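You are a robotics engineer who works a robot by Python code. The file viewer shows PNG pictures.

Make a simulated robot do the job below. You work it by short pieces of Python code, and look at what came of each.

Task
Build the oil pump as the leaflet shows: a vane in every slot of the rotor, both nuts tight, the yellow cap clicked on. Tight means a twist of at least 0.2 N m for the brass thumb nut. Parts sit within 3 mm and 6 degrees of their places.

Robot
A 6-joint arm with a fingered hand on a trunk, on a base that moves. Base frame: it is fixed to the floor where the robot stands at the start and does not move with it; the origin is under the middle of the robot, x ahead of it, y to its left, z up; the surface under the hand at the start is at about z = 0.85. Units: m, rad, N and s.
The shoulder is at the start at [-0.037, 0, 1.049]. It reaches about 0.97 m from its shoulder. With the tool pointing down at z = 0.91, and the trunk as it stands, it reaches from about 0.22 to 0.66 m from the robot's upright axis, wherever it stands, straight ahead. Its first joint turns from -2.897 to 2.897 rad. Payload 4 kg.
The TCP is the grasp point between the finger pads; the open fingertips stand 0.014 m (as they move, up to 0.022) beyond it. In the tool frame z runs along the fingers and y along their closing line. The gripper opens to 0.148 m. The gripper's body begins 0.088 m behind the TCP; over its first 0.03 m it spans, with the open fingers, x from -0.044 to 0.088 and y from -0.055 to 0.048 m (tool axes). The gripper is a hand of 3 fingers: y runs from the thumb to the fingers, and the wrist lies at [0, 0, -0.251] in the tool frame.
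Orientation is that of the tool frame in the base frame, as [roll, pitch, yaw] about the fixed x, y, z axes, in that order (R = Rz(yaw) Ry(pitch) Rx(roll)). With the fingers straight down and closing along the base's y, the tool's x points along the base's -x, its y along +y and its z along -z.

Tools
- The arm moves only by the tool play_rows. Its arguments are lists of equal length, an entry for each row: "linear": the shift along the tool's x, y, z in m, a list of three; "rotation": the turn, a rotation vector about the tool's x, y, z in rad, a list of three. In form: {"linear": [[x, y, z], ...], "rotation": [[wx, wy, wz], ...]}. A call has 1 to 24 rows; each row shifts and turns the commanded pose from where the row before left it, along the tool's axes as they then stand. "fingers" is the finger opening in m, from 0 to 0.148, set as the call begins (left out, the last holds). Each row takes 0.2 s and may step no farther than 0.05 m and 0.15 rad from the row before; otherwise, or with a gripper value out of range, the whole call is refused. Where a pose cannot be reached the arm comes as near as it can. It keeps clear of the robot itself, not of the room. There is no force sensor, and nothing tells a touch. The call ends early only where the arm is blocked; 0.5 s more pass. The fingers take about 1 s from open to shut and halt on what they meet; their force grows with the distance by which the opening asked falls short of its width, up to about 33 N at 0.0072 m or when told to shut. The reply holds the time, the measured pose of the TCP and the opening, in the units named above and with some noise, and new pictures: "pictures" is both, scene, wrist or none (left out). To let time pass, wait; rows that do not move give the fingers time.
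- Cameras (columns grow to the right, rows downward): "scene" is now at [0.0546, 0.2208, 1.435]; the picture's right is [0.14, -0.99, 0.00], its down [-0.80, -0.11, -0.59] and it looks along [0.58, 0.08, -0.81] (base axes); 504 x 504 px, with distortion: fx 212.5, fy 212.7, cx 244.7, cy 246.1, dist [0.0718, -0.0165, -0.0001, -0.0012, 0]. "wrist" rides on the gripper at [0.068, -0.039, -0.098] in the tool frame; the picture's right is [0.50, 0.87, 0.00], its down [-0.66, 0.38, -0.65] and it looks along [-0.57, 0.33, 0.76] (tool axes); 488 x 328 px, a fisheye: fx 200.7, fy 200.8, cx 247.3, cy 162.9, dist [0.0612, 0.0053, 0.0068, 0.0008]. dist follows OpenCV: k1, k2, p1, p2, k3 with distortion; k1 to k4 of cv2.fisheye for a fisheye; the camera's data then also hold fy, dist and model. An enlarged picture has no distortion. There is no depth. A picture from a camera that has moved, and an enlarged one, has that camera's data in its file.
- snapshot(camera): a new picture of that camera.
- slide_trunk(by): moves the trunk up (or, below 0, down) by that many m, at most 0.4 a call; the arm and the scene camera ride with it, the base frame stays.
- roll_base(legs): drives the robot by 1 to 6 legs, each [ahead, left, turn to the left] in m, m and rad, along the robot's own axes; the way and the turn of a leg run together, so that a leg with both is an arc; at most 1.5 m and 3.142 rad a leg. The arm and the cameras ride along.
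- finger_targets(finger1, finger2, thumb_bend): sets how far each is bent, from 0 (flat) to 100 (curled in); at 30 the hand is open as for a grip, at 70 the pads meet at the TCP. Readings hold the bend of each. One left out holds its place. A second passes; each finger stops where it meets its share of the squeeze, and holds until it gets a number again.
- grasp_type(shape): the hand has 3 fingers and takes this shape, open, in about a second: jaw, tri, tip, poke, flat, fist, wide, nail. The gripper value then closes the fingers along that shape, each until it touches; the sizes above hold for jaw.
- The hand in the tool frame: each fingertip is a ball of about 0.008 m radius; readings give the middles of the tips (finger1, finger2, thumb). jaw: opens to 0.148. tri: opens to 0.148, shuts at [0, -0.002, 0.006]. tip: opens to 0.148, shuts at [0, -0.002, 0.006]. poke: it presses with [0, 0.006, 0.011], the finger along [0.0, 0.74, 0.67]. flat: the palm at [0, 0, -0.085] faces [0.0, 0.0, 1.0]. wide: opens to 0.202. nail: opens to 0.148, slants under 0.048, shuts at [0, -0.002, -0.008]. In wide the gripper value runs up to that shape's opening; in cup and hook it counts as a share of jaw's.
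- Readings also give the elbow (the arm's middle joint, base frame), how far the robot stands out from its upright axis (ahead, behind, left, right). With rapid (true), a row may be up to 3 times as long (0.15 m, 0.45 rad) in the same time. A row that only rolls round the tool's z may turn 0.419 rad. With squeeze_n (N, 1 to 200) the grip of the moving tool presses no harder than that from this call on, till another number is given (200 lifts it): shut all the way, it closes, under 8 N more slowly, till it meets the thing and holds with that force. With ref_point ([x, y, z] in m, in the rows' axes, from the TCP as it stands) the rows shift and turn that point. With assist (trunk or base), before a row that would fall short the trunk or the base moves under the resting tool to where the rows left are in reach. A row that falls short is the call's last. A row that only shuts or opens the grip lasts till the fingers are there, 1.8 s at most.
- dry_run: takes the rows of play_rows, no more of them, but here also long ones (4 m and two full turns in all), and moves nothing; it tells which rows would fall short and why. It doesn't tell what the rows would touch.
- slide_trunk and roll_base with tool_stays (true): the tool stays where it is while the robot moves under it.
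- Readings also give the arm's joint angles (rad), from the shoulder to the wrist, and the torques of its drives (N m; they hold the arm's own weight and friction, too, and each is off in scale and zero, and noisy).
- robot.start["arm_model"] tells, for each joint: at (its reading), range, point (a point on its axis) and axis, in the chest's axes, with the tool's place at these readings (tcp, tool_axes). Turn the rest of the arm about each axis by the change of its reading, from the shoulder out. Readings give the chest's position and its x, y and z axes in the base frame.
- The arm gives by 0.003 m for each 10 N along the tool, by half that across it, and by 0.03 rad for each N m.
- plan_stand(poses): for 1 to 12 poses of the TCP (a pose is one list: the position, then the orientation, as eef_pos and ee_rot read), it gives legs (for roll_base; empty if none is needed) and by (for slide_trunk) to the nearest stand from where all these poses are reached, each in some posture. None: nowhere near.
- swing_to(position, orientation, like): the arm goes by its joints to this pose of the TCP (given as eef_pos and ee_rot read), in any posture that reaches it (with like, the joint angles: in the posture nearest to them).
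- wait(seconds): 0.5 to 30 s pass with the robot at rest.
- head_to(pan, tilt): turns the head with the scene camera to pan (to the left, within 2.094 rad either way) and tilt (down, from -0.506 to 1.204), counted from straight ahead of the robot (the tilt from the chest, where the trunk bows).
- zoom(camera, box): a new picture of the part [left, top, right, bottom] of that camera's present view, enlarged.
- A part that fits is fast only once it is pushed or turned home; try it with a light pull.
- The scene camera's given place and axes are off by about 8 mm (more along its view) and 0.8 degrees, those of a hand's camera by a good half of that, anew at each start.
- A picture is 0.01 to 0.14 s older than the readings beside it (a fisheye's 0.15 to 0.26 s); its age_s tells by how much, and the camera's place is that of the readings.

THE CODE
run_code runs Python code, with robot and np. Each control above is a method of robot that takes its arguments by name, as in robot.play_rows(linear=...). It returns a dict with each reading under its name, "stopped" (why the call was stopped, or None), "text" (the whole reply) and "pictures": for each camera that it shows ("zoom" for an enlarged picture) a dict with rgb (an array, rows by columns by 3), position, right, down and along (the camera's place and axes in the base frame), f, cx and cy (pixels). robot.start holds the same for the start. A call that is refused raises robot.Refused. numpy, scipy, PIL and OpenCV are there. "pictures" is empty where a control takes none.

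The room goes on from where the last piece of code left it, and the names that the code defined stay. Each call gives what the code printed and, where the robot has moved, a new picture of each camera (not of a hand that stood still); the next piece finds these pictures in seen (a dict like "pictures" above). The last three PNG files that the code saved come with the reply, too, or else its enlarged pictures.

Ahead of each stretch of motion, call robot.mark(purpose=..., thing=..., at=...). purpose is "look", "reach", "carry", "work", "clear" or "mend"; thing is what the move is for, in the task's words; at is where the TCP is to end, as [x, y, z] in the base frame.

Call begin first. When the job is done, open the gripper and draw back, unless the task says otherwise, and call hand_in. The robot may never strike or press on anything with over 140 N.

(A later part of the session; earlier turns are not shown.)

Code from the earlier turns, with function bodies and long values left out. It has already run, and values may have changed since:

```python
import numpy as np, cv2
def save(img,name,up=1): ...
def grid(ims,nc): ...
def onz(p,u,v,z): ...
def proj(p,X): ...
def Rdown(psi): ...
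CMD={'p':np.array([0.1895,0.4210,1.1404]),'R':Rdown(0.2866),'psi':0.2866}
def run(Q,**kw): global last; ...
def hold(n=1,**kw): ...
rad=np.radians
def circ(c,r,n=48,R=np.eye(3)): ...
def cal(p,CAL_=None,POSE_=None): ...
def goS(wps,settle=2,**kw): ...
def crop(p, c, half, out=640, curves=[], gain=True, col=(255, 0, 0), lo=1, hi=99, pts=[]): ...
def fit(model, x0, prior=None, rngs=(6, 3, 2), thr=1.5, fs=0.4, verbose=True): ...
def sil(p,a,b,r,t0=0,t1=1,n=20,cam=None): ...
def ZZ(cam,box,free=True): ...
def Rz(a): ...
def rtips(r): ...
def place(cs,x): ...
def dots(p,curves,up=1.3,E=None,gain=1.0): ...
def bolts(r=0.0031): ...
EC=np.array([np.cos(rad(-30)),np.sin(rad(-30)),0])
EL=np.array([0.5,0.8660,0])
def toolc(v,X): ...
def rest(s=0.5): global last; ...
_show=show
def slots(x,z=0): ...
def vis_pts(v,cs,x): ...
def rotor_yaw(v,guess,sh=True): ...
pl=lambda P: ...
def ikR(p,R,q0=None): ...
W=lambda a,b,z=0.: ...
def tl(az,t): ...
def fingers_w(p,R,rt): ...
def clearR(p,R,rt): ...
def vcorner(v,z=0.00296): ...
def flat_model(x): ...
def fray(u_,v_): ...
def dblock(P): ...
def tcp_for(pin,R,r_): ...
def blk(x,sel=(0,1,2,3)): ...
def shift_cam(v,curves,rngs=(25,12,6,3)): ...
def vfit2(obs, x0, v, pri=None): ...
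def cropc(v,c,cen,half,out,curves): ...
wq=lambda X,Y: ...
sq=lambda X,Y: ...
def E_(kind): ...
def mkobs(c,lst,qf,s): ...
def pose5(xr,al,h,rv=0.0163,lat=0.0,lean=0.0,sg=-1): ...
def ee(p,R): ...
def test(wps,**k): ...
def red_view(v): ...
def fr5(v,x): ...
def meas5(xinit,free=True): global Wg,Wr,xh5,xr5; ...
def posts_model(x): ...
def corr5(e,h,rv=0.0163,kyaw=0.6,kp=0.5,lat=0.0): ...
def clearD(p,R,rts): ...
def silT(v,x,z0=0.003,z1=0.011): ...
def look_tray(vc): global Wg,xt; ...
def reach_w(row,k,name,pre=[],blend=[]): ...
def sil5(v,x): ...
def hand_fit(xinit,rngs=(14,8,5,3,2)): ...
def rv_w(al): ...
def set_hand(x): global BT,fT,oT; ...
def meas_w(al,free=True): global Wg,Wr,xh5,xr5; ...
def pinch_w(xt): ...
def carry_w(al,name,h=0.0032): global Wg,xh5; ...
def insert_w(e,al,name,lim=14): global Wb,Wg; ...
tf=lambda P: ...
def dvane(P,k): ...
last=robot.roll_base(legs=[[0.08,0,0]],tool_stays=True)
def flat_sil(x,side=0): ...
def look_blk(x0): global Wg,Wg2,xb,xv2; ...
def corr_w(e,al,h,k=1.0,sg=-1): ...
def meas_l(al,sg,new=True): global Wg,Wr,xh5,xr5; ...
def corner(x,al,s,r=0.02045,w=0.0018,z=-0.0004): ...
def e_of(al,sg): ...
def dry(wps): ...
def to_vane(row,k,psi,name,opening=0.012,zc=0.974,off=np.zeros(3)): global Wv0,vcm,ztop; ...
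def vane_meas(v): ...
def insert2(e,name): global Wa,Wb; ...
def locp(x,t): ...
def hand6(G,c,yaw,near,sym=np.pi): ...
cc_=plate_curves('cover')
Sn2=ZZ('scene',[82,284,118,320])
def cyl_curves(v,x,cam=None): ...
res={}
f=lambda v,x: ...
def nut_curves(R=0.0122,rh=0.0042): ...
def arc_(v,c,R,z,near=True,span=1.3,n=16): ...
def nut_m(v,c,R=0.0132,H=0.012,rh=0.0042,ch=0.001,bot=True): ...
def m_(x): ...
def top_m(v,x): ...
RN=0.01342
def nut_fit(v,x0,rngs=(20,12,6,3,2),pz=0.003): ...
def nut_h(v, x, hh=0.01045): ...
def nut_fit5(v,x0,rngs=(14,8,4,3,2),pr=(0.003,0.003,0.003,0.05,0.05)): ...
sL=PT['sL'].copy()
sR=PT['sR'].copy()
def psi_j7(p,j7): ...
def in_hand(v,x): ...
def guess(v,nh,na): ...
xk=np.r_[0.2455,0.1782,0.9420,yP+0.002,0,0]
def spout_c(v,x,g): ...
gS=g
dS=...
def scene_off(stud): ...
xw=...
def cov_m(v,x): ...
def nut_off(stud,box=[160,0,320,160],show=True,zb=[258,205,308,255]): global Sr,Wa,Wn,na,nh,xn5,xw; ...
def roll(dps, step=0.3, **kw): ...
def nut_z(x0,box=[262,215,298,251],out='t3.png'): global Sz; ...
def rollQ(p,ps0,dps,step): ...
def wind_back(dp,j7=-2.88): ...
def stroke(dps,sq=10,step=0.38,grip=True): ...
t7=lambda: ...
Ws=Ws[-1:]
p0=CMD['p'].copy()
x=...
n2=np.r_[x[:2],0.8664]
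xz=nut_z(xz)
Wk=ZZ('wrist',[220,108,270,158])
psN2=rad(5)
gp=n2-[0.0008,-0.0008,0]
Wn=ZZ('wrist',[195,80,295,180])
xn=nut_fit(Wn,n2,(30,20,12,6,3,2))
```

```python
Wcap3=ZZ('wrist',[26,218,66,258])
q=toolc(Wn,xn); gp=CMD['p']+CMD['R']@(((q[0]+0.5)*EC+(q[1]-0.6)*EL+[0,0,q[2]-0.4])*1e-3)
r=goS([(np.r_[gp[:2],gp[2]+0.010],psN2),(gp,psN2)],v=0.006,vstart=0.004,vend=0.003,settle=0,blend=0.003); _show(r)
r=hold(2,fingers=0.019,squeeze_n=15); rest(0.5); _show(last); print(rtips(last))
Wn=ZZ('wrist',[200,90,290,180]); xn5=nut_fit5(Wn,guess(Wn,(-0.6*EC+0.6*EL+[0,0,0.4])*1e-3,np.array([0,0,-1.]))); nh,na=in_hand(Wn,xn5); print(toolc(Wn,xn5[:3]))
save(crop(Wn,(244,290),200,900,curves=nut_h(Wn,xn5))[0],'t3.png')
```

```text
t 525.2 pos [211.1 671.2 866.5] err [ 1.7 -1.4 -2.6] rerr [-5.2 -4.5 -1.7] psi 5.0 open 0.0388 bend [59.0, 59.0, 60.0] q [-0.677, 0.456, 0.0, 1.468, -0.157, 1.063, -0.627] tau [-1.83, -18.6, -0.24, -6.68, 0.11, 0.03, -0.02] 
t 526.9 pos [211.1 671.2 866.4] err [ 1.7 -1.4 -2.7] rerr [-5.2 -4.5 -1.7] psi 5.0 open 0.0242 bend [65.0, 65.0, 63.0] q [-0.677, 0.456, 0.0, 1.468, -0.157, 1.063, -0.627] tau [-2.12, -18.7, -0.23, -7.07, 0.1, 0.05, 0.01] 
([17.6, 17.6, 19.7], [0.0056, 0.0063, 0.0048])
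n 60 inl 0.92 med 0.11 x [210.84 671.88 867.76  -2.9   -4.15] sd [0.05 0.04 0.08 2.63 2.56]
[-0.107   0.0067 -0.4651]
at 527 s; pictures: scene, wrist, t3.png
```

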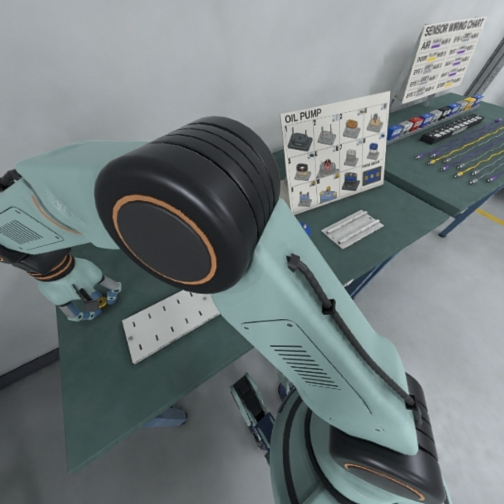

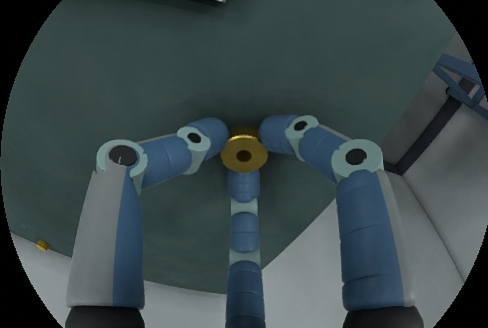

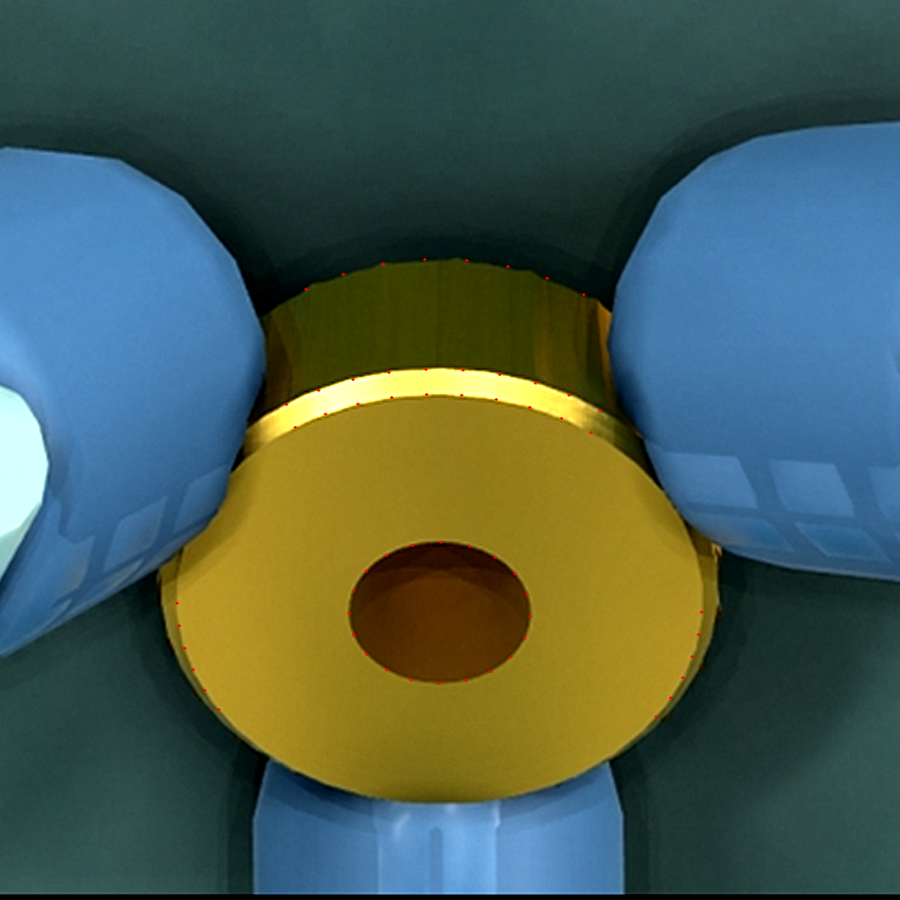

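```python
psB=psi_j7(np.r_[sR[:2],0.965],-2.86); print(np.degrees(psB)); p0=CMD['p'].copy()
tp_=np.r_[sR[:2],0.9493+0.003+0.0155]-Rdown(psB)@nh-[0.0020,0.0002,0.0003]
robot.mark(purpose='carry',thing='second brass thumb nut',at=(tp_-[0,0,0.006]).tolist())
r=goS([(p0+[0,0,0.014],psN2),(np.r_[p0[:2],0.997],psN2),(np.r_[tp_[:2],0.997],psB),(tp_,psB)],blend=[0.001,0.07,0.02],vstart=0.004,vend=0.004,acc=0.012,settle=0); rest(0.6); _show(last); print(rtips(last))
Wn=ZZ('wrist',[200,90,290,180]); xn5=nut_fit5(Wn,guess(Wn,nh,na)); nh,na=in_hand(Wn,xn5); print(toolc(Wn,xn5[:3]))
Wa=ZZ('wrist',[160,0,330,170]); Sr=ZZ('scene',[275,205,325,255])
save(grid([dots(Wa,place(cc_,xk)+nut_h(Wn,xn5)+bolts(),1.8,gain=1.2),dots(Sr,place(cc_,xk)+nut_h(Sr,xn5),1.74,gain=1.2)],2),'t3.png')
```

```text
54.55289040116603
t 531.9 pos [256.4 136.3 968.6] err [-0.2  0.2  1.6] rerr [-8.8  3.1 -7.5] psi 54.6 open 0.024 bend [65.0, 65.0, 63.0] q [0.576, -0.082, 0.0, 1.943, 0.115, 1.108, -2.847] tau [0.97, -10.41, -0.21, -7.24, 0.06, 0.02, 0.02] 
([17.6, 17.6, 19.7], [0.0056, 0.0063, 0.0048])
n 57 inl 0.96 med 0.13 x [256.7  136.55 968.29  -2.51  -4.76] sd [0.02 0.07 0.09 2.17 3.28]
[-0.4199  0.0299 -0.284 ]
at 532 s; pictures: scene, wrist, t3.png
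```

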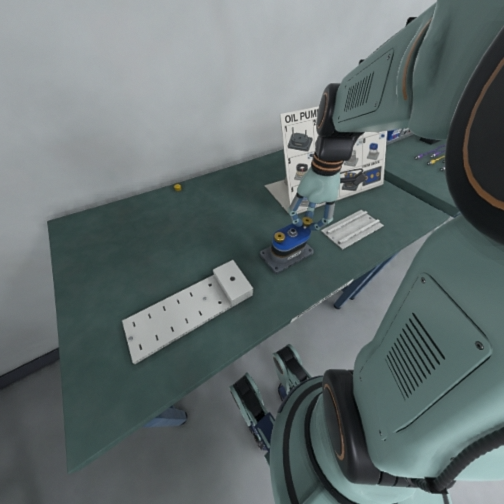

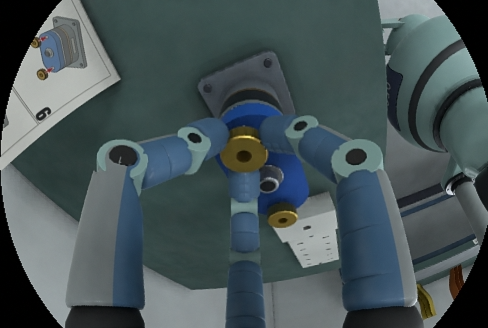

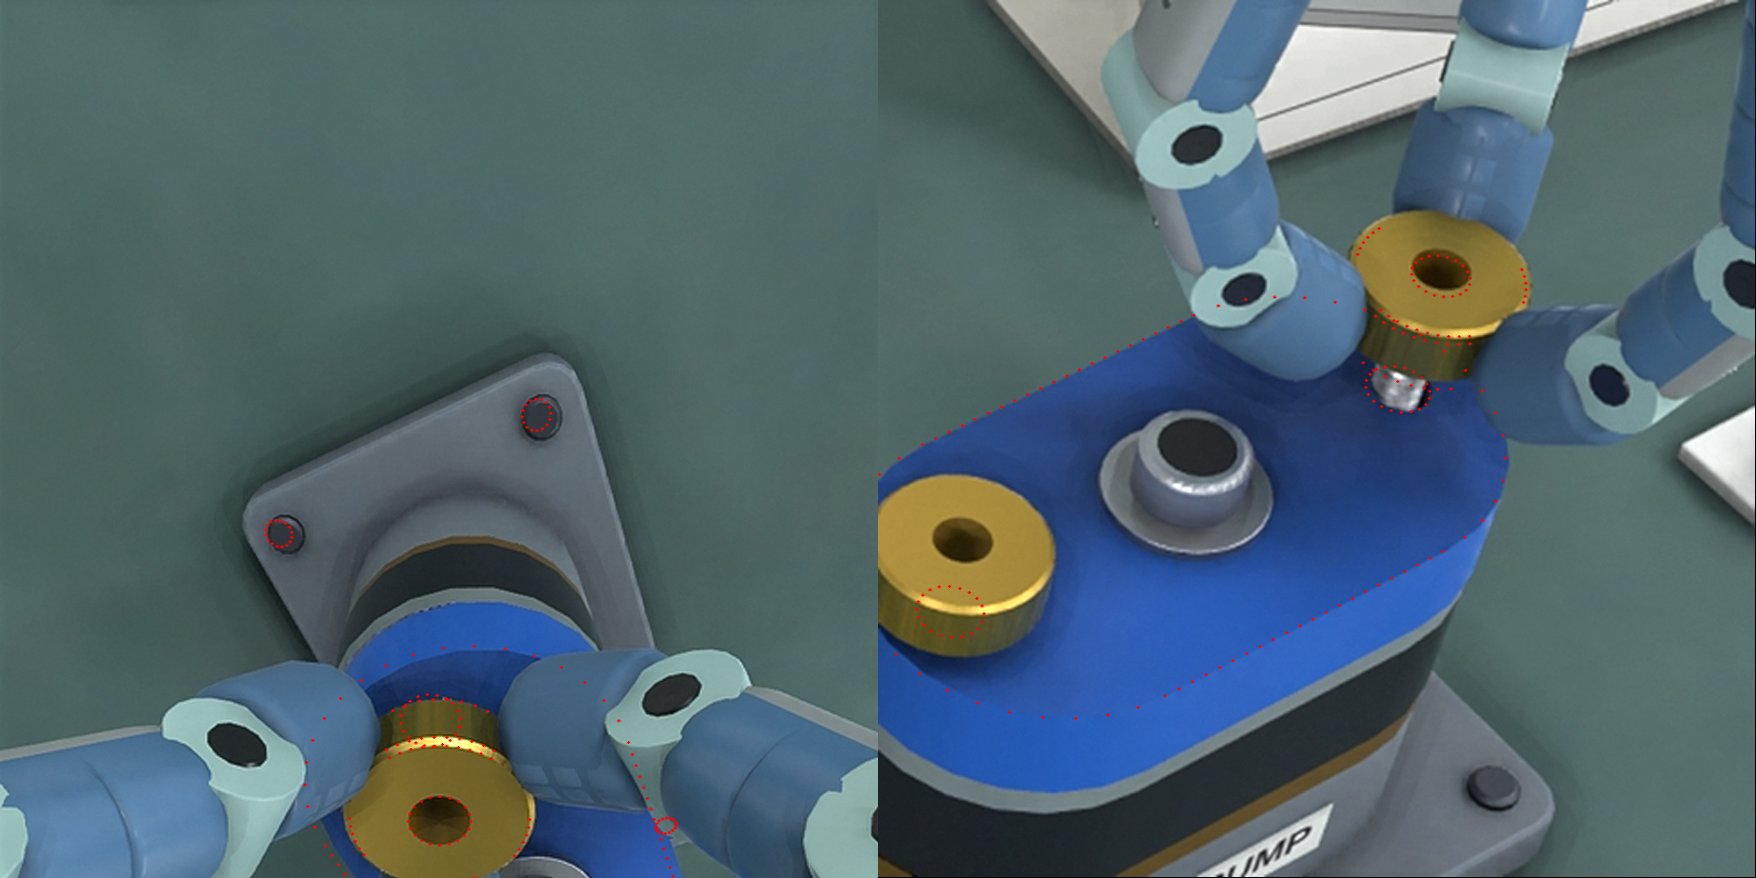

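```python
def fixed_m(v):
    t=np.linspace(rad(-215+20),rad(-215+72),9); a=np.arctan2(*(cal(v)['position']-sR)[1::-1])+np.linspace(-0.42,0.42,9)
    e0=xk[:3]+Rz(xk[3])@[-0.027,0,0]
    return [e0+0.02905*np.stack([np.cos(a),np.sin(a),0*a],1),spout_c(v,xk,gS)[0],circ(np.r_[sL[:2],0.9571],RN*0.3253,20)[:-1]]
def nut_off2(stud,d0):
    global Wn,Wa,Sr,xn5,nh,na,xw,dw
    Wn=ZZ('wrist',[200,90,290,180]); xn5=nut_fit5(Wn,guess(Wn,nh,na)); nh,na=in_hand(Wn,xn5); print('in hand',toolc(Wn,xn5[:3]).round(2),'tilt',(xn5[3:]*1e3).round())
    Wa=ZZ('wrist',[185,95,325,235]); Sr=ZZ('scene',[275,205,325,255])
    dw,E=fit(lambda x:[(Wa,c+x,0) for c in fixed_m(Wa)],d0,prior=[0.003,0.003,0.001],rngs=(10,6,4,3,2),thr=3)
    xw=np.r_[xk[:3]+dw,xk[3:]]; ax=Wn['tR']@na; d=xn5[:3]-ax*0.016-stud-dw; print('nut bottom - stud top',(d*1e3).round(2))
    save(grid([dots(Wa,[c+dw for c in fixed_m(Wa)]+nut_h(Wn,xn5),1.8,gain=1.2),dots(Sr,sil(Sr,stud+dS-[0,0,0.007],stud+dS,0.004,n=6),1.74,gain=1.2)],2),'t3.png')
    return d
d=nut_off2(sR,np.array([-0.0015,0,0])); scene_off(sR)
```

```text
n 57 inl 0.93 med 0.12 x [256.7  136.55 968.3   -2.53  -4.56] sd [0.02 0.07 0.09 2.2  3.35]
in hand [-0.42  0.03 -0.29] tilt [-3. -5.]
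n 51 inl 0.76 med 0.27 x [-1.84  0.67  0.4 ] sd [0.03 0.08 0.08]
nut bottom - stud top [-0.02 -0.6   2.59]
n 57 inl 0.74 med 0.16 x [ 0.16 -0.79 -0.07] sd [0.25 0.17 0.37]
n 51 inl 0.82 med 0.27 x [258.23 136.34 967.9 ] sd [0.25 0.2  0.29]
scene: nut bottom - stud top [-0.33 -0.14  2.6 ]
at 532 s; pictures: t3.png
```

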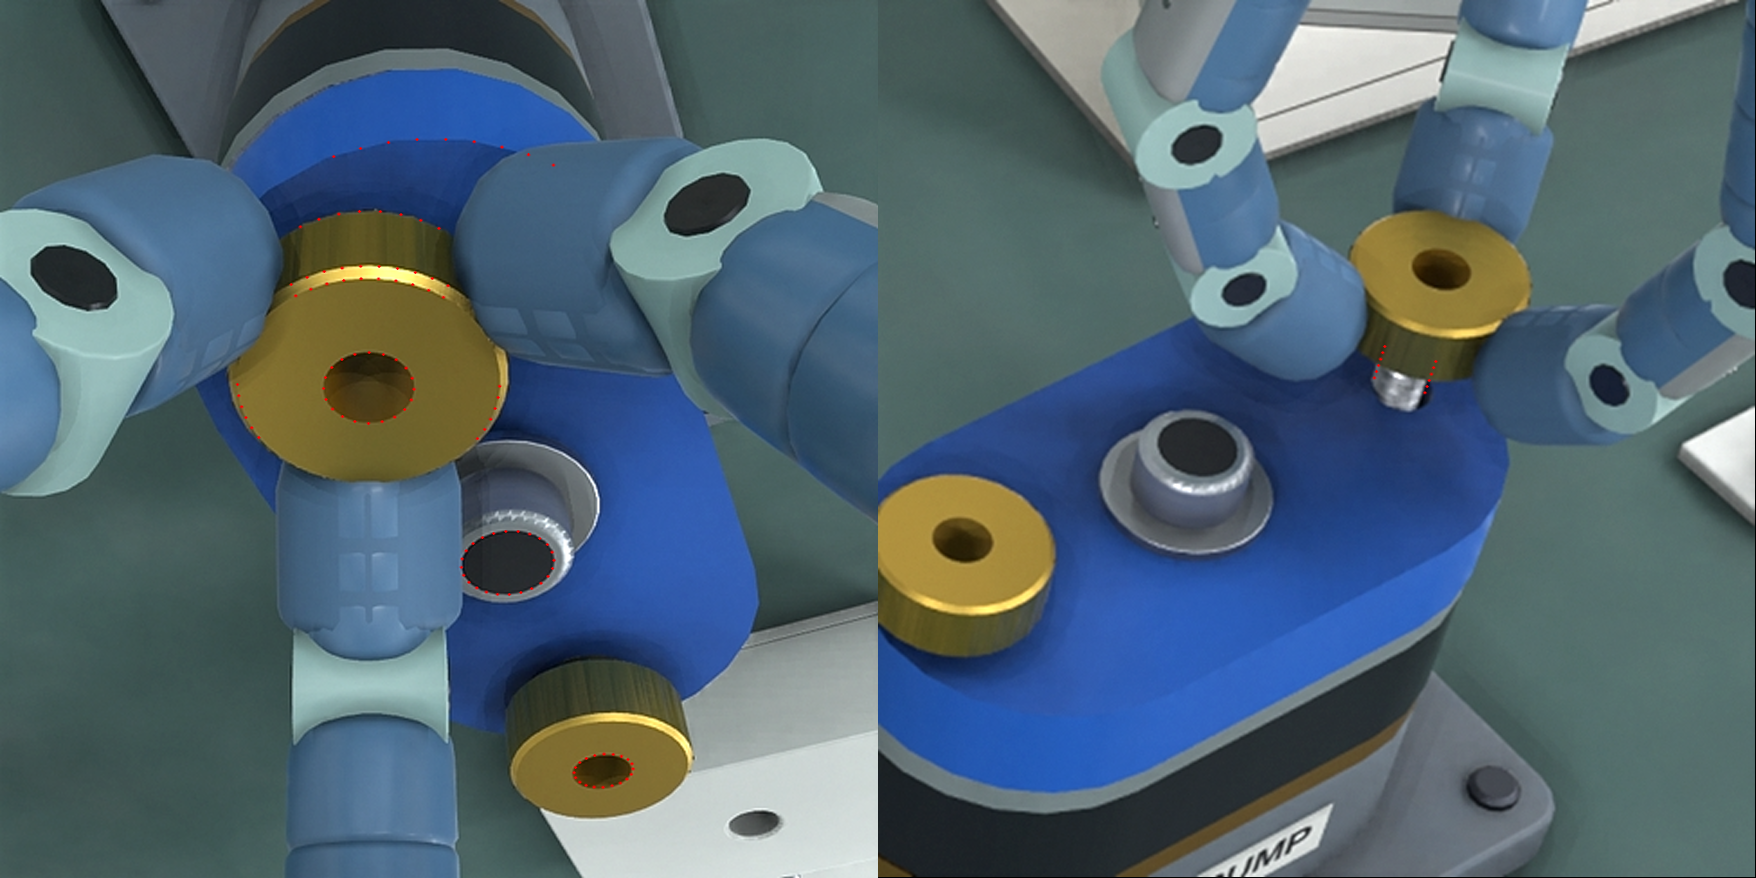

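```python
p=CMD['p']+[0.0001,0.0005,0]
run(np.array([np.r_[p-[0,0,z],psB,0,0] for z in (0.0006,0.002,0.0035,0.0048,0.0059,0.0067)])); rest(0.6); _show(last)
d=nut_off2(sR,dw)
zb2=[292,206,328,242]; Sz=ZZ('scene',zb2); z_=0.9493+d[2]+0.016
xz2,E=fit(lambda x:[(Sz,c,0) for c in top_m(Sz,np.r_[x,z_,RN])[:3]],sR[:2]+dS[:2],prior=[0.003,0.003],rngs=(14,8,4,3,2),thr=2); xz2=np.r_[xz2,z_]; print(xz2)
```

```text
t 533.8 pos [257.9 136.8 961.4] err [1.2 0.2 1.1] rerr [-8.8  3.1 -7.5] psi 54.6 open 0.0241 bend [65.0, 65.0, 63.0] q [0.572, -0.075, 0.0, 1.953, 0.117, 1.091, -2.845] tau [1.08, -9.33, -0.33, -6.29, 0.06, 0.05, 0.03] 
n 56 inl 0.95 med 0.11 x [257.59 136.76 962.32  12.39  -0.92] sd [0.01 0.06 0.09 2.32 3.3 ]
in hand [-0.16  0.01 -0.66] tilt [12. -1.]
n 50 inl 0.68 med 0.18 x [-1.56  0.45  0.12] sd [0.03 0.08 0.07]
nut bottom - stud top [ 0.53  0.06 -3.11]
n 48 inl 0.9 med 0.2 x [258.73 136.08] sd [0.02 0.02]
[0.2587 0.1361 0.9622]
at 534 s; pictures: scene, wrist, t3.png
```

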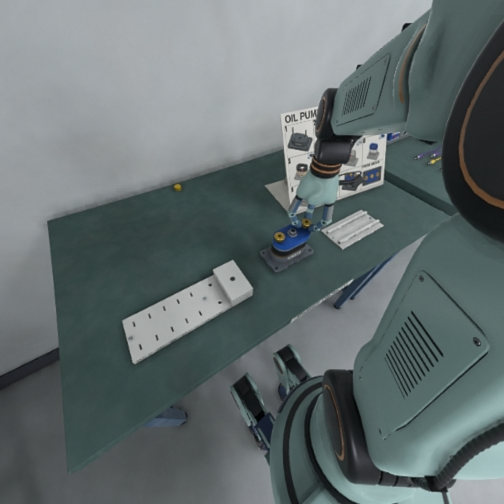

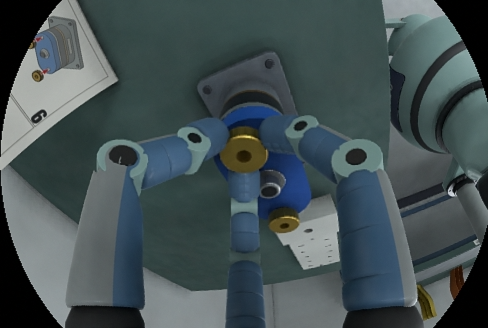

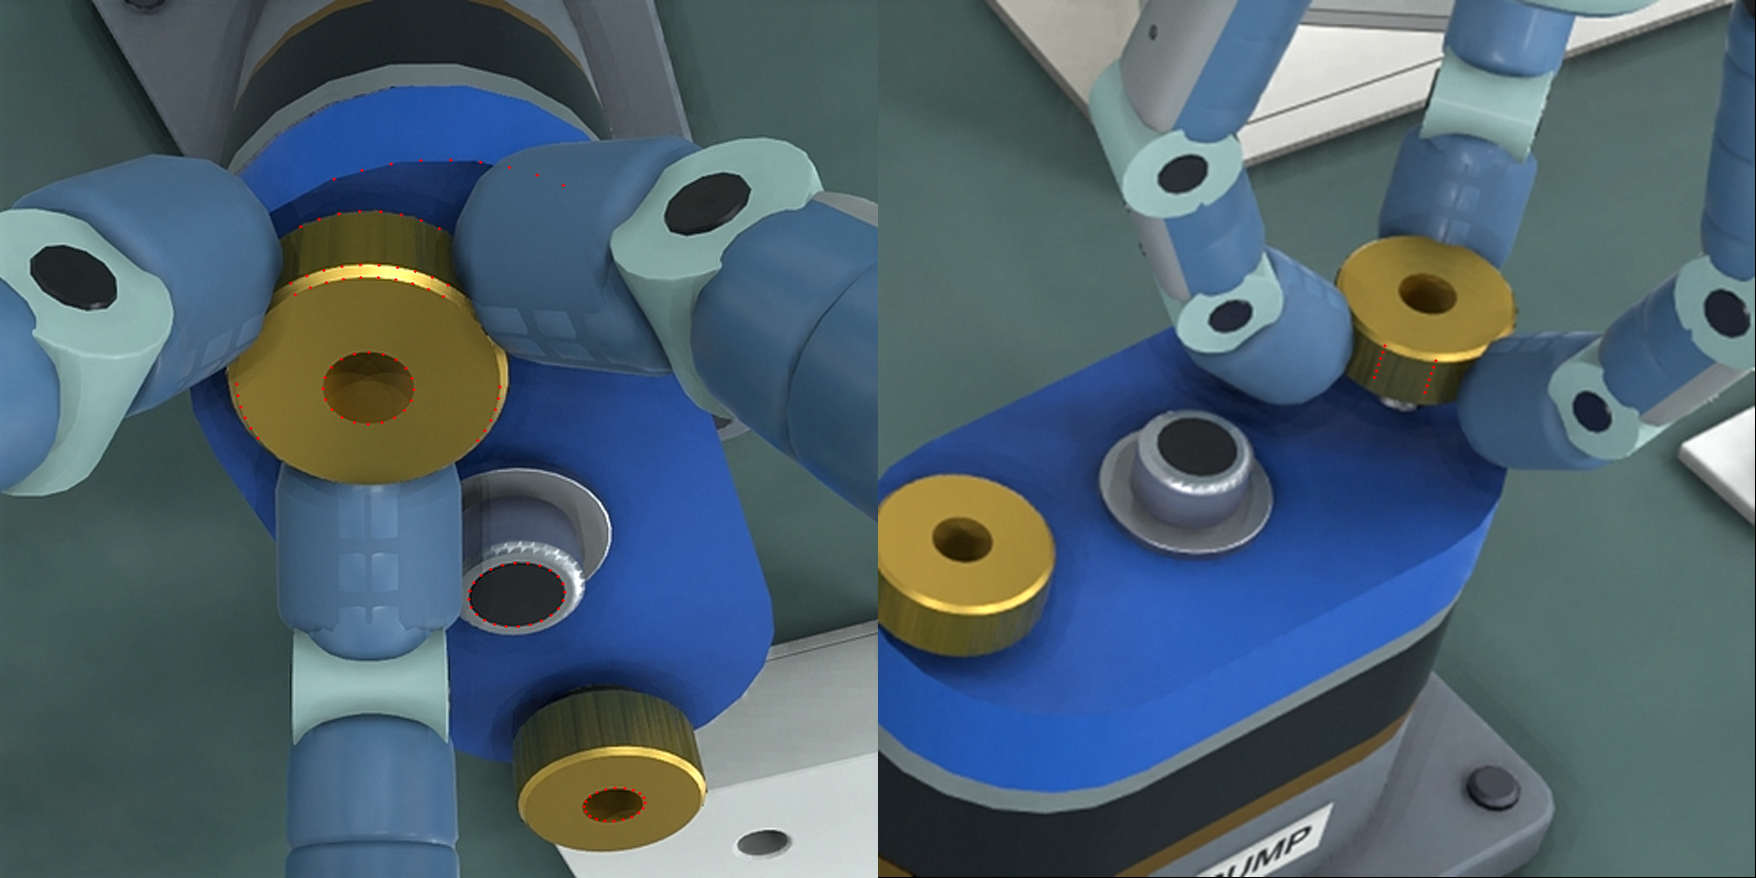

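```python
robot.mark(purpose='work',thing='second brass thumb nut (screw it down clockwise)',at=(CMD['p']-[0,0,0.005]).tolist())
j7=last['joint angles'][6]
roll(-(2.88-j7),0.33); _show(last); print(rtips(last))
xz2=nut_z(xz2,zb2)
```

```text
t 538.0 pos [257.6 136.7 961.4] err [0.9 0.1 1.1] rerr [-7.1 -1.2  0.3] psi -273.5 open 0.0232 bend [65.0, 65.0, 63.0] q [0.574, -0.077, 0.0, 1.955, 0.12, 1.086, 2.869] tau [1.33, -10.52, -0.28, -6.87, 0.04, -0.05, 0.03] 
([17.6, 18.4, 19.7], [0.0056, 0.0049, 0.0048])
nut top z 961.13
at 538 s; pictures: scene, wrist, t3.png
```

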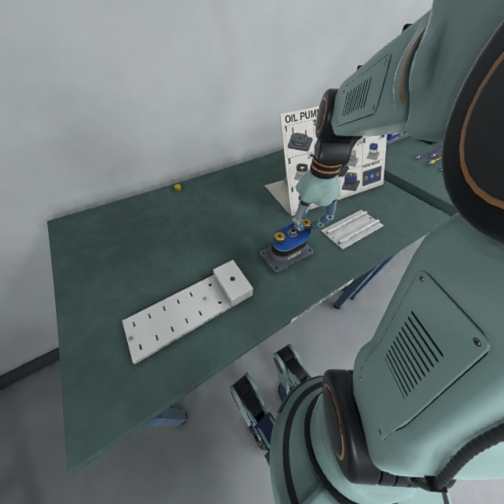

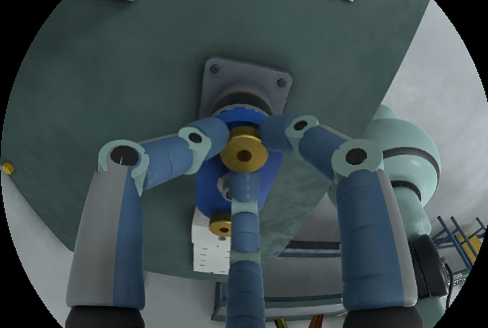

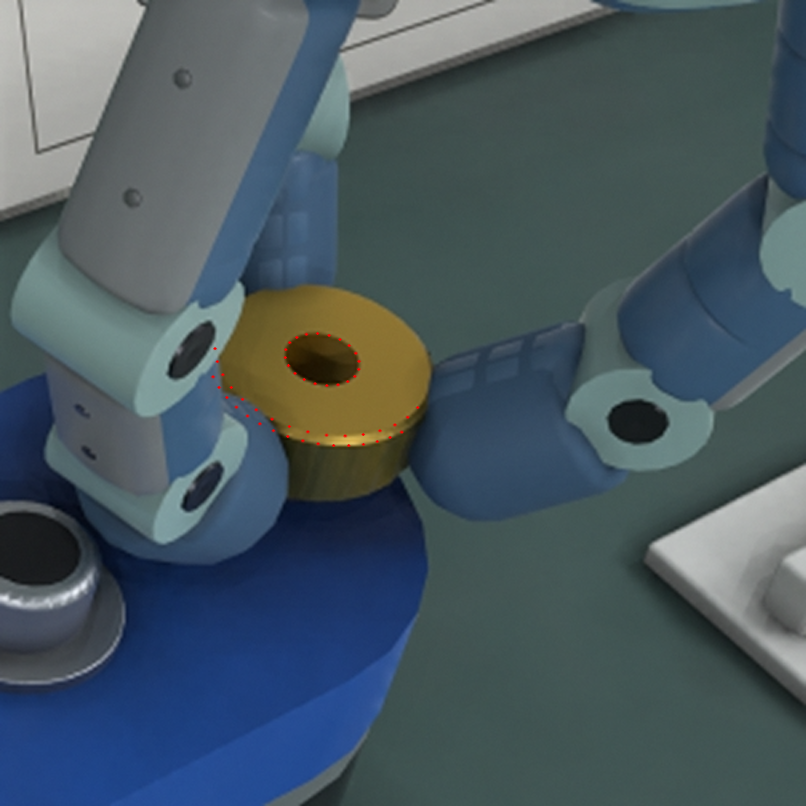

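```python
for dz in (0.0004,0.0012,0.0012):
    zp=xz2[2]
    wind_back(np.array([0.0001,0.0001,-dz])*[dz<0.001,dz<0.001,1])
    stroke(5.76); _show(last); print(rtips(last))
    xz2=nut_z(xz2,zb2)
    if t7()>0.1 or zp-xz2[2]<0.0008: break
```

```text
([18.5, 19.2, 18.9], [0.0053, 0.0056, 0.0054])
t 547.5 pos [257.5 135.7 960.5] err [ 0.7 -1.   0.6] rerr [-10.1  -0.9  -0.7] psi -274.1 open 0.0246 bend [65.0, 64.0, 63.0] q [0.572, -0.075, 0.0, 1.958, 0.119, 1.082, 2.883] tau [0.04, -11.81, -0.18, -7.99, 0.45, -0.16, 0.03] 
([18.5, 19.2, 18.9], [0.0053, 0.0056, 0.0054])
nut top z 960.08
([18.9, 19.9, 20.0], [0.0058, 0.005, 0.0048])
t 557.7 pos [257.7 135.7 959.7] err [ 0.9 -1.   1. ] rerr [-6.2 -2.2 -1.7] psi -273.9 open 0.0263 bend [65.0, 64.0, 63.0] q [0.574, -0.073, 0.0, 1.962, 0.12, 1.079, 2.878] tau [1.39, -12.21, -0.21, -8.77, 0.01, -0.22, 0.01] 
([18.9, 19.2, 18.4], [0.0058, 0.005, 0.005])
nut top z 958.88
([18.2, 20.5, 19.5], [0.0054, 0.0049, 0.0058])
t 568.5 pos [257.  136.3 956.7] err [ 0.2 -0.4 -0.8] rerr [-6.9  1.1 -6.7] psi -274.0 open 0.0215 bend [66.0, 65.0, 64.0] q [0.572, -0.073, 0.0, 1.962, 0.119, 1.079, 2.887] tau [1.25, -11.99, -0.26, -7.6, 0.1, 0.37, 0.01] 
([17.1, 17.9, 17.7], [0.0054, 0.0044, 0.0055])
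nut top z 957.74
at 569 s; pictures: scene, wrist, t3.png
```

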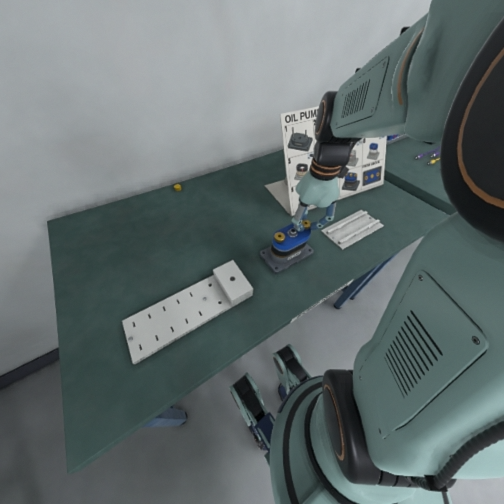

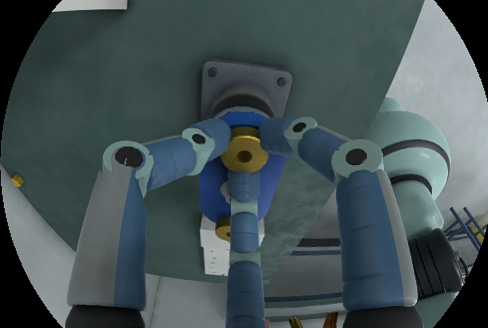

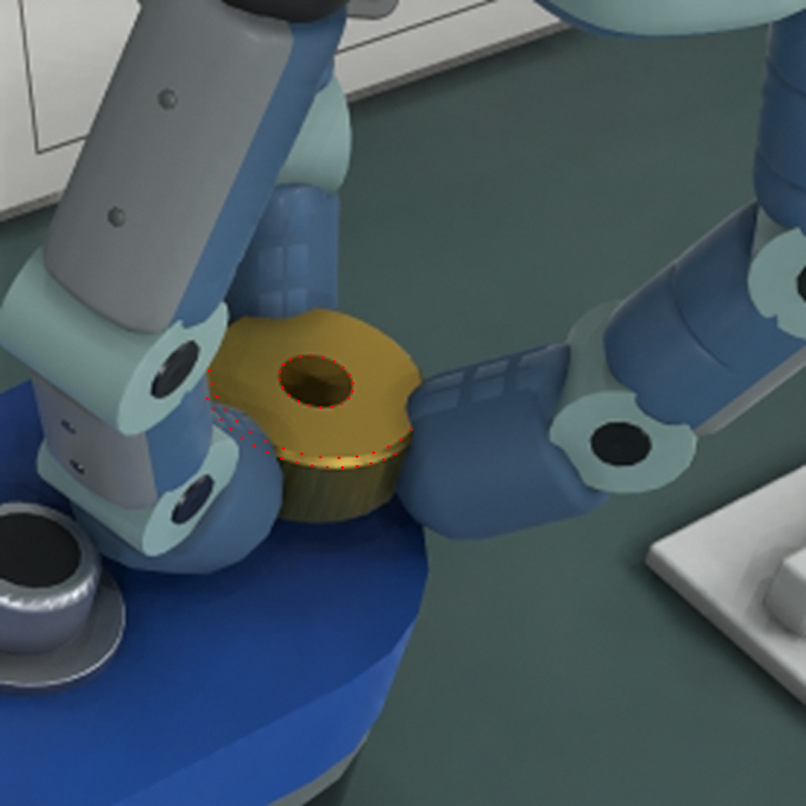

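```python
wind_back(np.array([0,0,-0.0011])); rest(0.5); _show(last)
Wn=ZZ('wrist',[200,90,290,180]); xn5=nut_fit5(Wn,guess(Wn,nh,na)); print(toolc(Wn,xn5[:3]).round(2))
hold(2,fingers=0.018,squeeze_n=10); print(rtips(last))
roll(-2.9,0.38); print('tau7',t7(),'j7',last['joint angles'][6],rtips(last))
kw=dict(squeeze_n=33); st_=0.4
while last['joint angles'][6]<2.7 and t7()<0.36 and min(rtips(last)[1])>0.002:
    roll(-st_,0.25,**kw); kw={}; print('tau7',t7(),'j7',last['joint angles'][6],rtips(last),np.round(last['joint torques'],1))
    if t7()>0.14: st_=0.25
    if t7()>0.28: st_=0.15
Wk=ZZ('wrist',[195,85,295,185]); save(dots(Wk,[],1.8,gain=1.2),'t3.png')
```

```text
t 574.4 pos [256.6 136.  956.8] err [-0.2 -0.7  0.4] rerr [-5.  -2.2 -3.5] psi 56.4 open 0.0325 bend [61.0, 61.0, 61.0] q [0.574, -0.073, 0.0, 1.962, 0.12, 1.075, -2.885] tau [0.98, -9.27, -0.32, -6.4, 0.1, -0.1, 0.03] 
n 56 inl 0.95 med 0.13 x [256.42 136.98 956.92  12.72   1.66] sd [0.01 0.07 0.09 2.23 3.4 ]
[-0.79  0.02 -0.26]
([15.8, 16.6, 16.8], [0.0047, 0.0053, 0.0048])
tau7 0.06 j7 0.024 ([15.2, 15.8, 16.4], [0.0052, 0.0045, 0.0041])
tau7 0.1 j7 0.426 ([15.2, 15.5, 16.0], [0.0052, 0.0045, 0.0045]) [  2.4 -10.7  -0.3  -6.3  -0.4   0.7   0.1]
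tau7 0.11 j7 0.822 ([15.2, 15.5, 16.8], [0.0052, 0.0045, 0.0042]) [  1.2 -11.5  -0.4  -6.7   0.    0.5   0.1]
tau7 0.2 j7 1.218 ([14.4, 15.5, 15.4], [0.0034, 0.0045, 0.0061]) [  1.9 -11.2  -0.2  -6.2  -0.4   0.6   0.2]
tau7 0.26 j7 1.464 ([14.6, 16.1, 15.4], [0.0042, 0.0054, 0.0061]) [  1.2 -10.7  -0.2  -5.8   0.1   0.8   0.3]
tau7 0.21 j7 1.717 ([17.0, 17.0, 15.4], [0.0057, 0.0047, 0.0061]) [  1.2 -10.3  -0.2  -6.8  -0.1  -0.1   0.2]
tau7 0.09 j7 1.972 ([17.3, 16.3, 14.1], [0.0049, 0.0052, 0.0041]) [  1.6 -10.1  -0.3  -7.3  -0.2  -0.1   0.1]
tau7 0.16 j7 2.215 ([17.0, 17.4, 15.9], [0.0054, 0.0062, 0.0051]) [  1.2 -10.4  -0.2  -6.2   0.    0.2   0.2]
tau7 0.23 j7 2.463 ([16.3, 18.3, 16.8], [0.005, 0.0064, 0.0048]) [-0.  -9.8 -0.3 -5.8  0.8  0.9  0.2]
tau7 0.23 j7 2.71 ([16.6, 16.3, 17.7], [0.0047, 0.0047, 0.0045]) [ -0.4 -10.6  -0.2  -7.5   1.2  -0.3   0.2]
at 586 s; pictures: scene, wrist, t3.png
```

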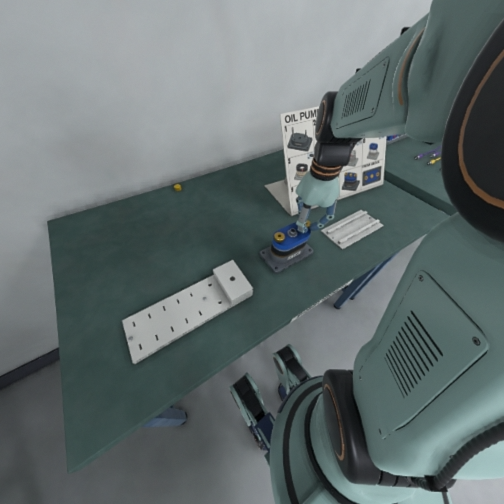

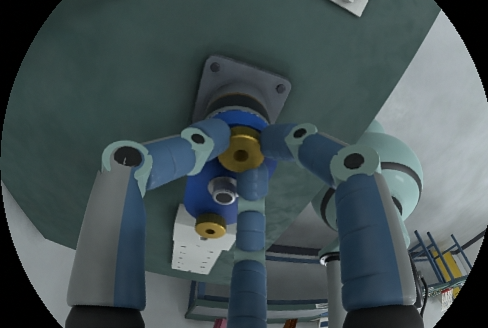

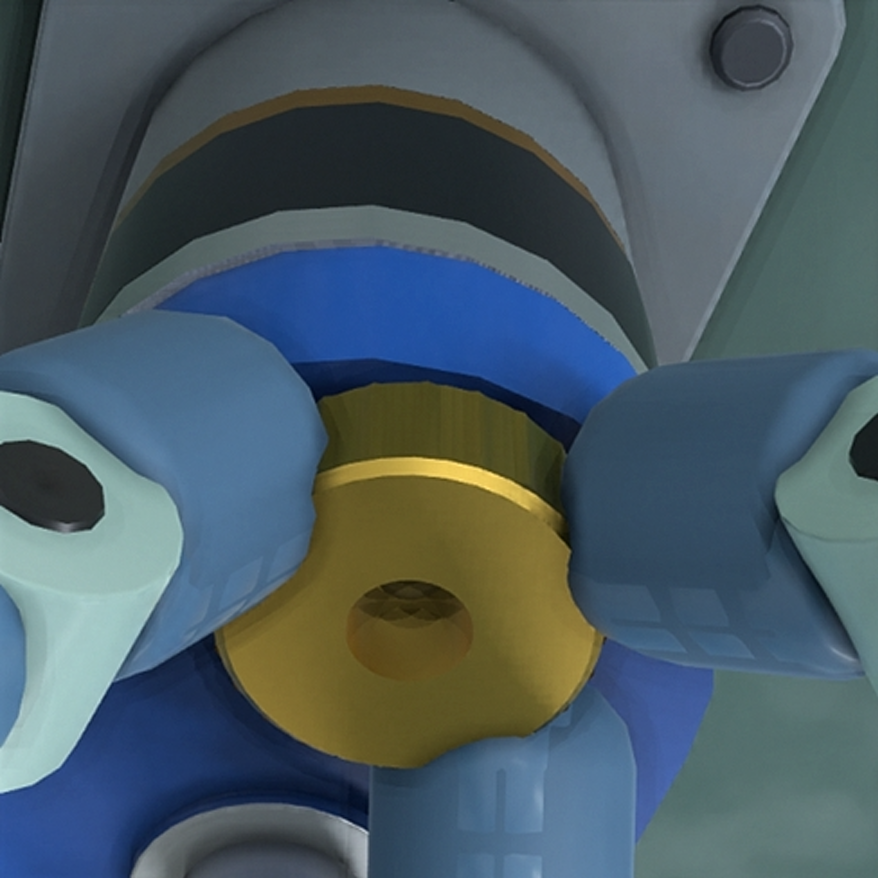

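```python
wind_back(np.array([0.0003,0,-0.0001]),j7=-1.3); rest(0.5); _show(last); print(rtips(last))
Wn=ZZ('wrist',[200,90,290,180]); xn5=nut_fit5(Wn,guess(Wn,nh,na)); print(toolc(Wn,xn5[:3]).round(2))
Ws=[ZZ('wrist',[220,108,270,158])]
hold(2,fingers=0.018,squeeze_n=33); print(rtips(last),t7(),np.round(last['joint torques'],1))
Ws.append(ZZ('wrist',[220,108,270,158]))
for st_ in (0.3,0.15,0.15,0.15,0.15):
    roll(-st_,0.15); print('tau7',t7(),'j7',last['joint angles'][6],'cmd psi',np.degrees(CMD['psi']).round(1),rtips(last),np.round(last['joint torques'],1))
    Ws.append(ZZ('wrist',[220,108,270,158]))
    if t7()>0.37 or min(rtips(last)[1])<0.002: break
if t7()>0.37:
    robot.mark(purpose='clear',thing='second brass thumb nut',at=[CMD['p'][0],CMD['p'][1],0.985])
    hold(2,fingers=0.035,squeeze_n=33); rest(0.5); Ws.append(ZZ('wrist',[220,108,270,158])); print(rtips(last))
save(np.vstack([crop(w,(244,230),200,800)[0][220:500] for w in Ws]),'t3.png')
```

```text
t 590.5 pos [258.  136.4 958.2] err [ 0.9 -0.3  1.9] rerr [-8.6 -2.5 -5.7] psi -34.7 open 0.0342 bend [61.0, 61.0, 60.0] q [0.572, -0.073, 0.0, 1.963, 0.119, 1.075, -1.293] tau [0.9, -9.7, -0.17, -6.5, 0.08, 0.02, 0.06] 
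([24.1, 24.8, 24.8], [0.0058, 0.0065, 0.0055])
n 55 inl 0.98 med 0.13 x [258.58 136.98 957.08   0.95  -8.45] sd [0.06 0.01 0.09 3.59 2.09]
[-0.87  0.38  0.21]
([15.9, 17.3, 17.5], [0.0055, 0.0045, 0.0038]) -0.01 [  1.4 -11.1  -0.4  -7.9  -0.1  -0.1  -0. ]
tau7 0.2 j7 -0.997 cmd psi -51.9 ([17.6, 16.2, 17.5], [0.0053, 0.0038, 0.0038]) [  1.  -11.6  -0.1  -7.    0.4   0.5   0.2]
tau7 0.3 j7 -0.848 cmd psi -60.5 ([15.9, 17.9, 16.7], [0.0043, 0.0054, 0.0049]) [  3.  -10.5  -0.3  -9.1  -0.2  -0.5   0.3]
tau7 0.06 j7 -0.691 cmd psi -69.1 ([12.2, 15.4, 14.3], [-0.0087, -0.0033, 0.0034]) [ -1.2 -10.9  -0.2 -10.4   1.6  -1.2   0.1]
at 595 s; pictures: scene, wrist, t3.png
```

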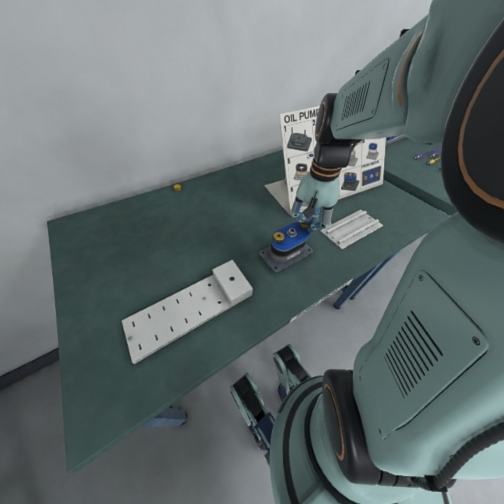

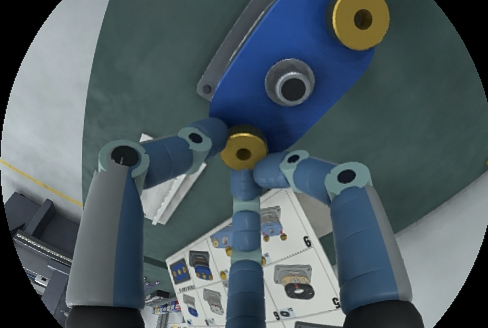

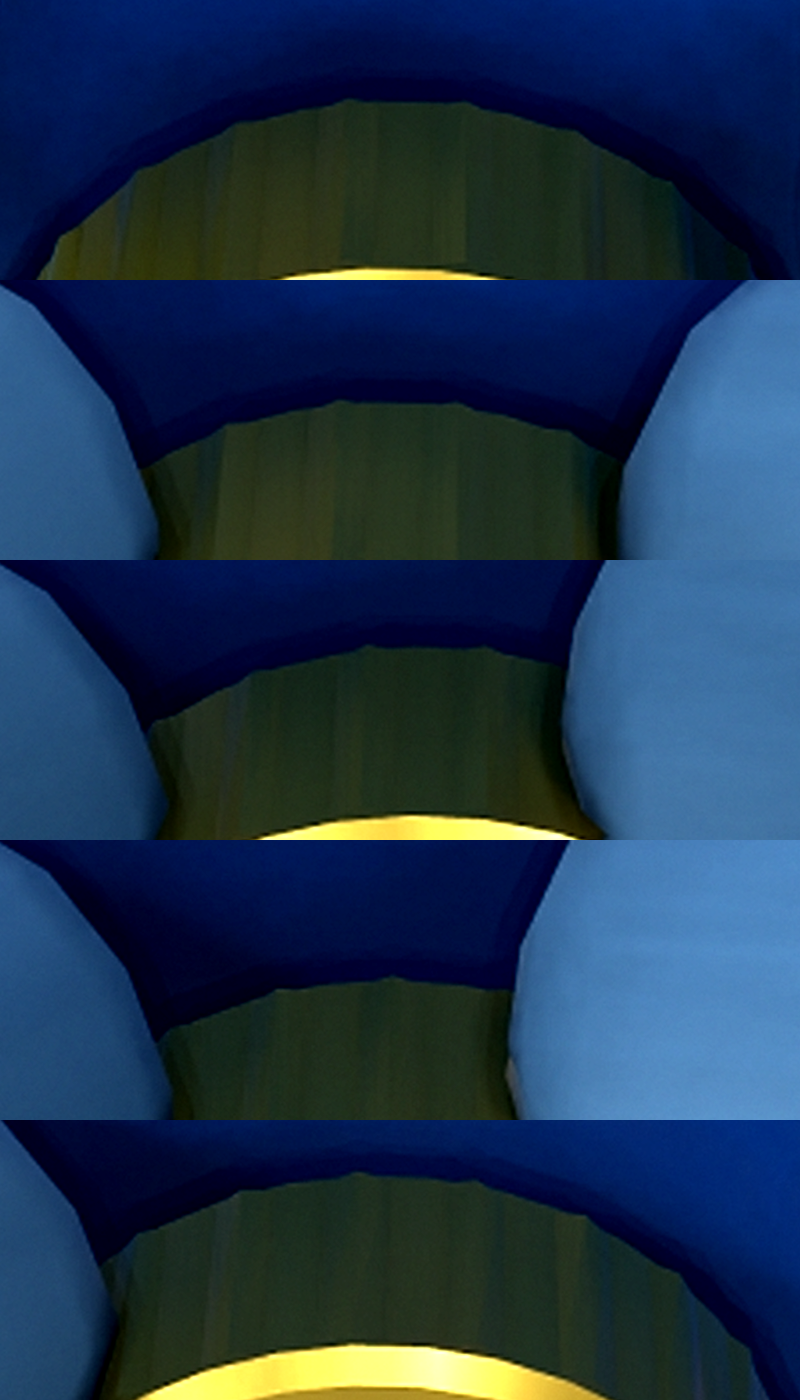

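```python
wind_back(np.array([0.0002,0.0002,-0.0004]),j7=-1.3); rest(0.5); _show(last); print(rtips(last))
Ws=[ZZ('wrist',[200,90,290,180])]
hold(2,fingers=0.018,squeeze_n=33); print(rtips(last),t7(),np.round(last['joint torques'],1))
for st_ in (0.3,0.12,0.1):
    roll(-st_,0.15); print('tau7',t7(),'j7',last['joint angles'][6],'cmd psi',np.degrees(CMD['psi']).round(1),rtips(last),np.round(last['joint torques'],1))
    Ws.append(ZZ('wrist',[200,90,290,180]))
    if t7()>0.28 or min(rtips(last)[1])<0.002: break
robot.mark(purpose='clear',thing='second brass thumb nut',at=[CMD['p'][0],CMD['p'][1],0.985])
hold(2,fingers=0.035,squeeze_n=33); rest(0.5); Ws.append(ZZ('wrist',[200,90,290,180])); print(rtips(last))
ims=[]
for w in Ws:
    x=nut_fit5(w,guess(w,nh,na),pr=(0.003,0.003,0.003,0.01,0.01)); a=np.arctan2(*(cal(Ws[0])['position']-x[:3])[1::-1])+np.radians(np.arange(-50,30,0.1))
    zz=np.linspace(-0.0125,-0.001,150); P=np.stack([x[0]+RN*np.cos(a)[None]+0*zz[:,None],x[1]+RN*np.sin(a)[None]+0*zz[:,None],x[2]+zz[:,None]+0*a[None]],-1)
    uv=proj(cal(w),P.reshape(-1,3)).reshape(150,-1,2).astype(np.float32); im=cv2.remap(w['rgb'],uv[...,0],uv[...,1],cv2.INTER_CUBIC)
    ims.append(np.clip(im*3.0,0,255).astype(np.uint8))
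save(cv2.resize(np.vstack(ims),None,fx=1.5,fy=1.5),'t3.png')
```

```text
t 597.5 pos [257.4 137.8 957.2] err [0.1 0.9 1.3] rerr [-6.6 -1.5 -6.7] psi -34.2 open 0.0338 bend [62.0, 61.0, 61.0] q [0.572, -0.073, 0.0, 1.965, 0.12, 1.073, -1.302] tau [0.61, -10.02, -0.17, -6.55, -0.02, -0.05, 0.06] 
([23.3, 24.1, 23.6], [0.0051, 0.0055, 0.0058])
([17.1, 17.0, 16.9], [0.0039, 0.0053, 0.0045]) -0.02 [  1.4 -10.7  -0.3  -7.7  -0.1  -0.2  -0. ]
tau7 0.15 j7 -1.0 cmd psi -51.4 ([17.6, 17.7, 16.9], [0.0047, 0.0036, 0.0045]) [  1.  -10.5  -0.2  -6.    0.3   0.5   0.2]
tau7 0.23 j7 -0.885 cmd psi -58.3 ([15.5, 17.2, 16.9], [0.0043, 0.005, 0.0045]) [  2.1 -11.1  -0.2  -7.4  -0.5  -0.2   0.2]
tau7 0.15 j7 -0.784 cmd psi -64.0 ([14.8, 16.9, 12.9], [0.0045, -0.0027, 0.0034]) [  2.3 -11.2  -0.3 -14.3  -0.1  -3.9   0.2]
([25.9, 26.6, 26.4], [0.0064, 0.0064, 0.0059])
n 34 inl 0.76 med 0.12 x [253.55 137.89 962.55   1.96  -0.56] sd [0.06 0.02 0.07 3.47 2.54]
n 56 inl 0.91 med 0.19 x [258.12 136.94 957.45   0.13 -10.08] sd [0.06 0.03 0.09 3.28 2.45]
n 34 inl 0.62 med 0.36 x [254.26 139.75 961.99 -23.86 -32.41] sd [0.07 0.04 0.1  5.03 3.75]
n 31 inl 0.61 med 0.46 x [252.68 139.78 960.32 -27.84 -26.29] sd [0.07 0.06 0.1  4.47 4.52]
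n 59 inl 0.98 med 0.17 x [258.35 136.35 957.24  -2.09  -7.56] sd [0.05 0.04 0.08 2.67 2.55]
at 604 s; pictures: scene, wrist, t3.png
```

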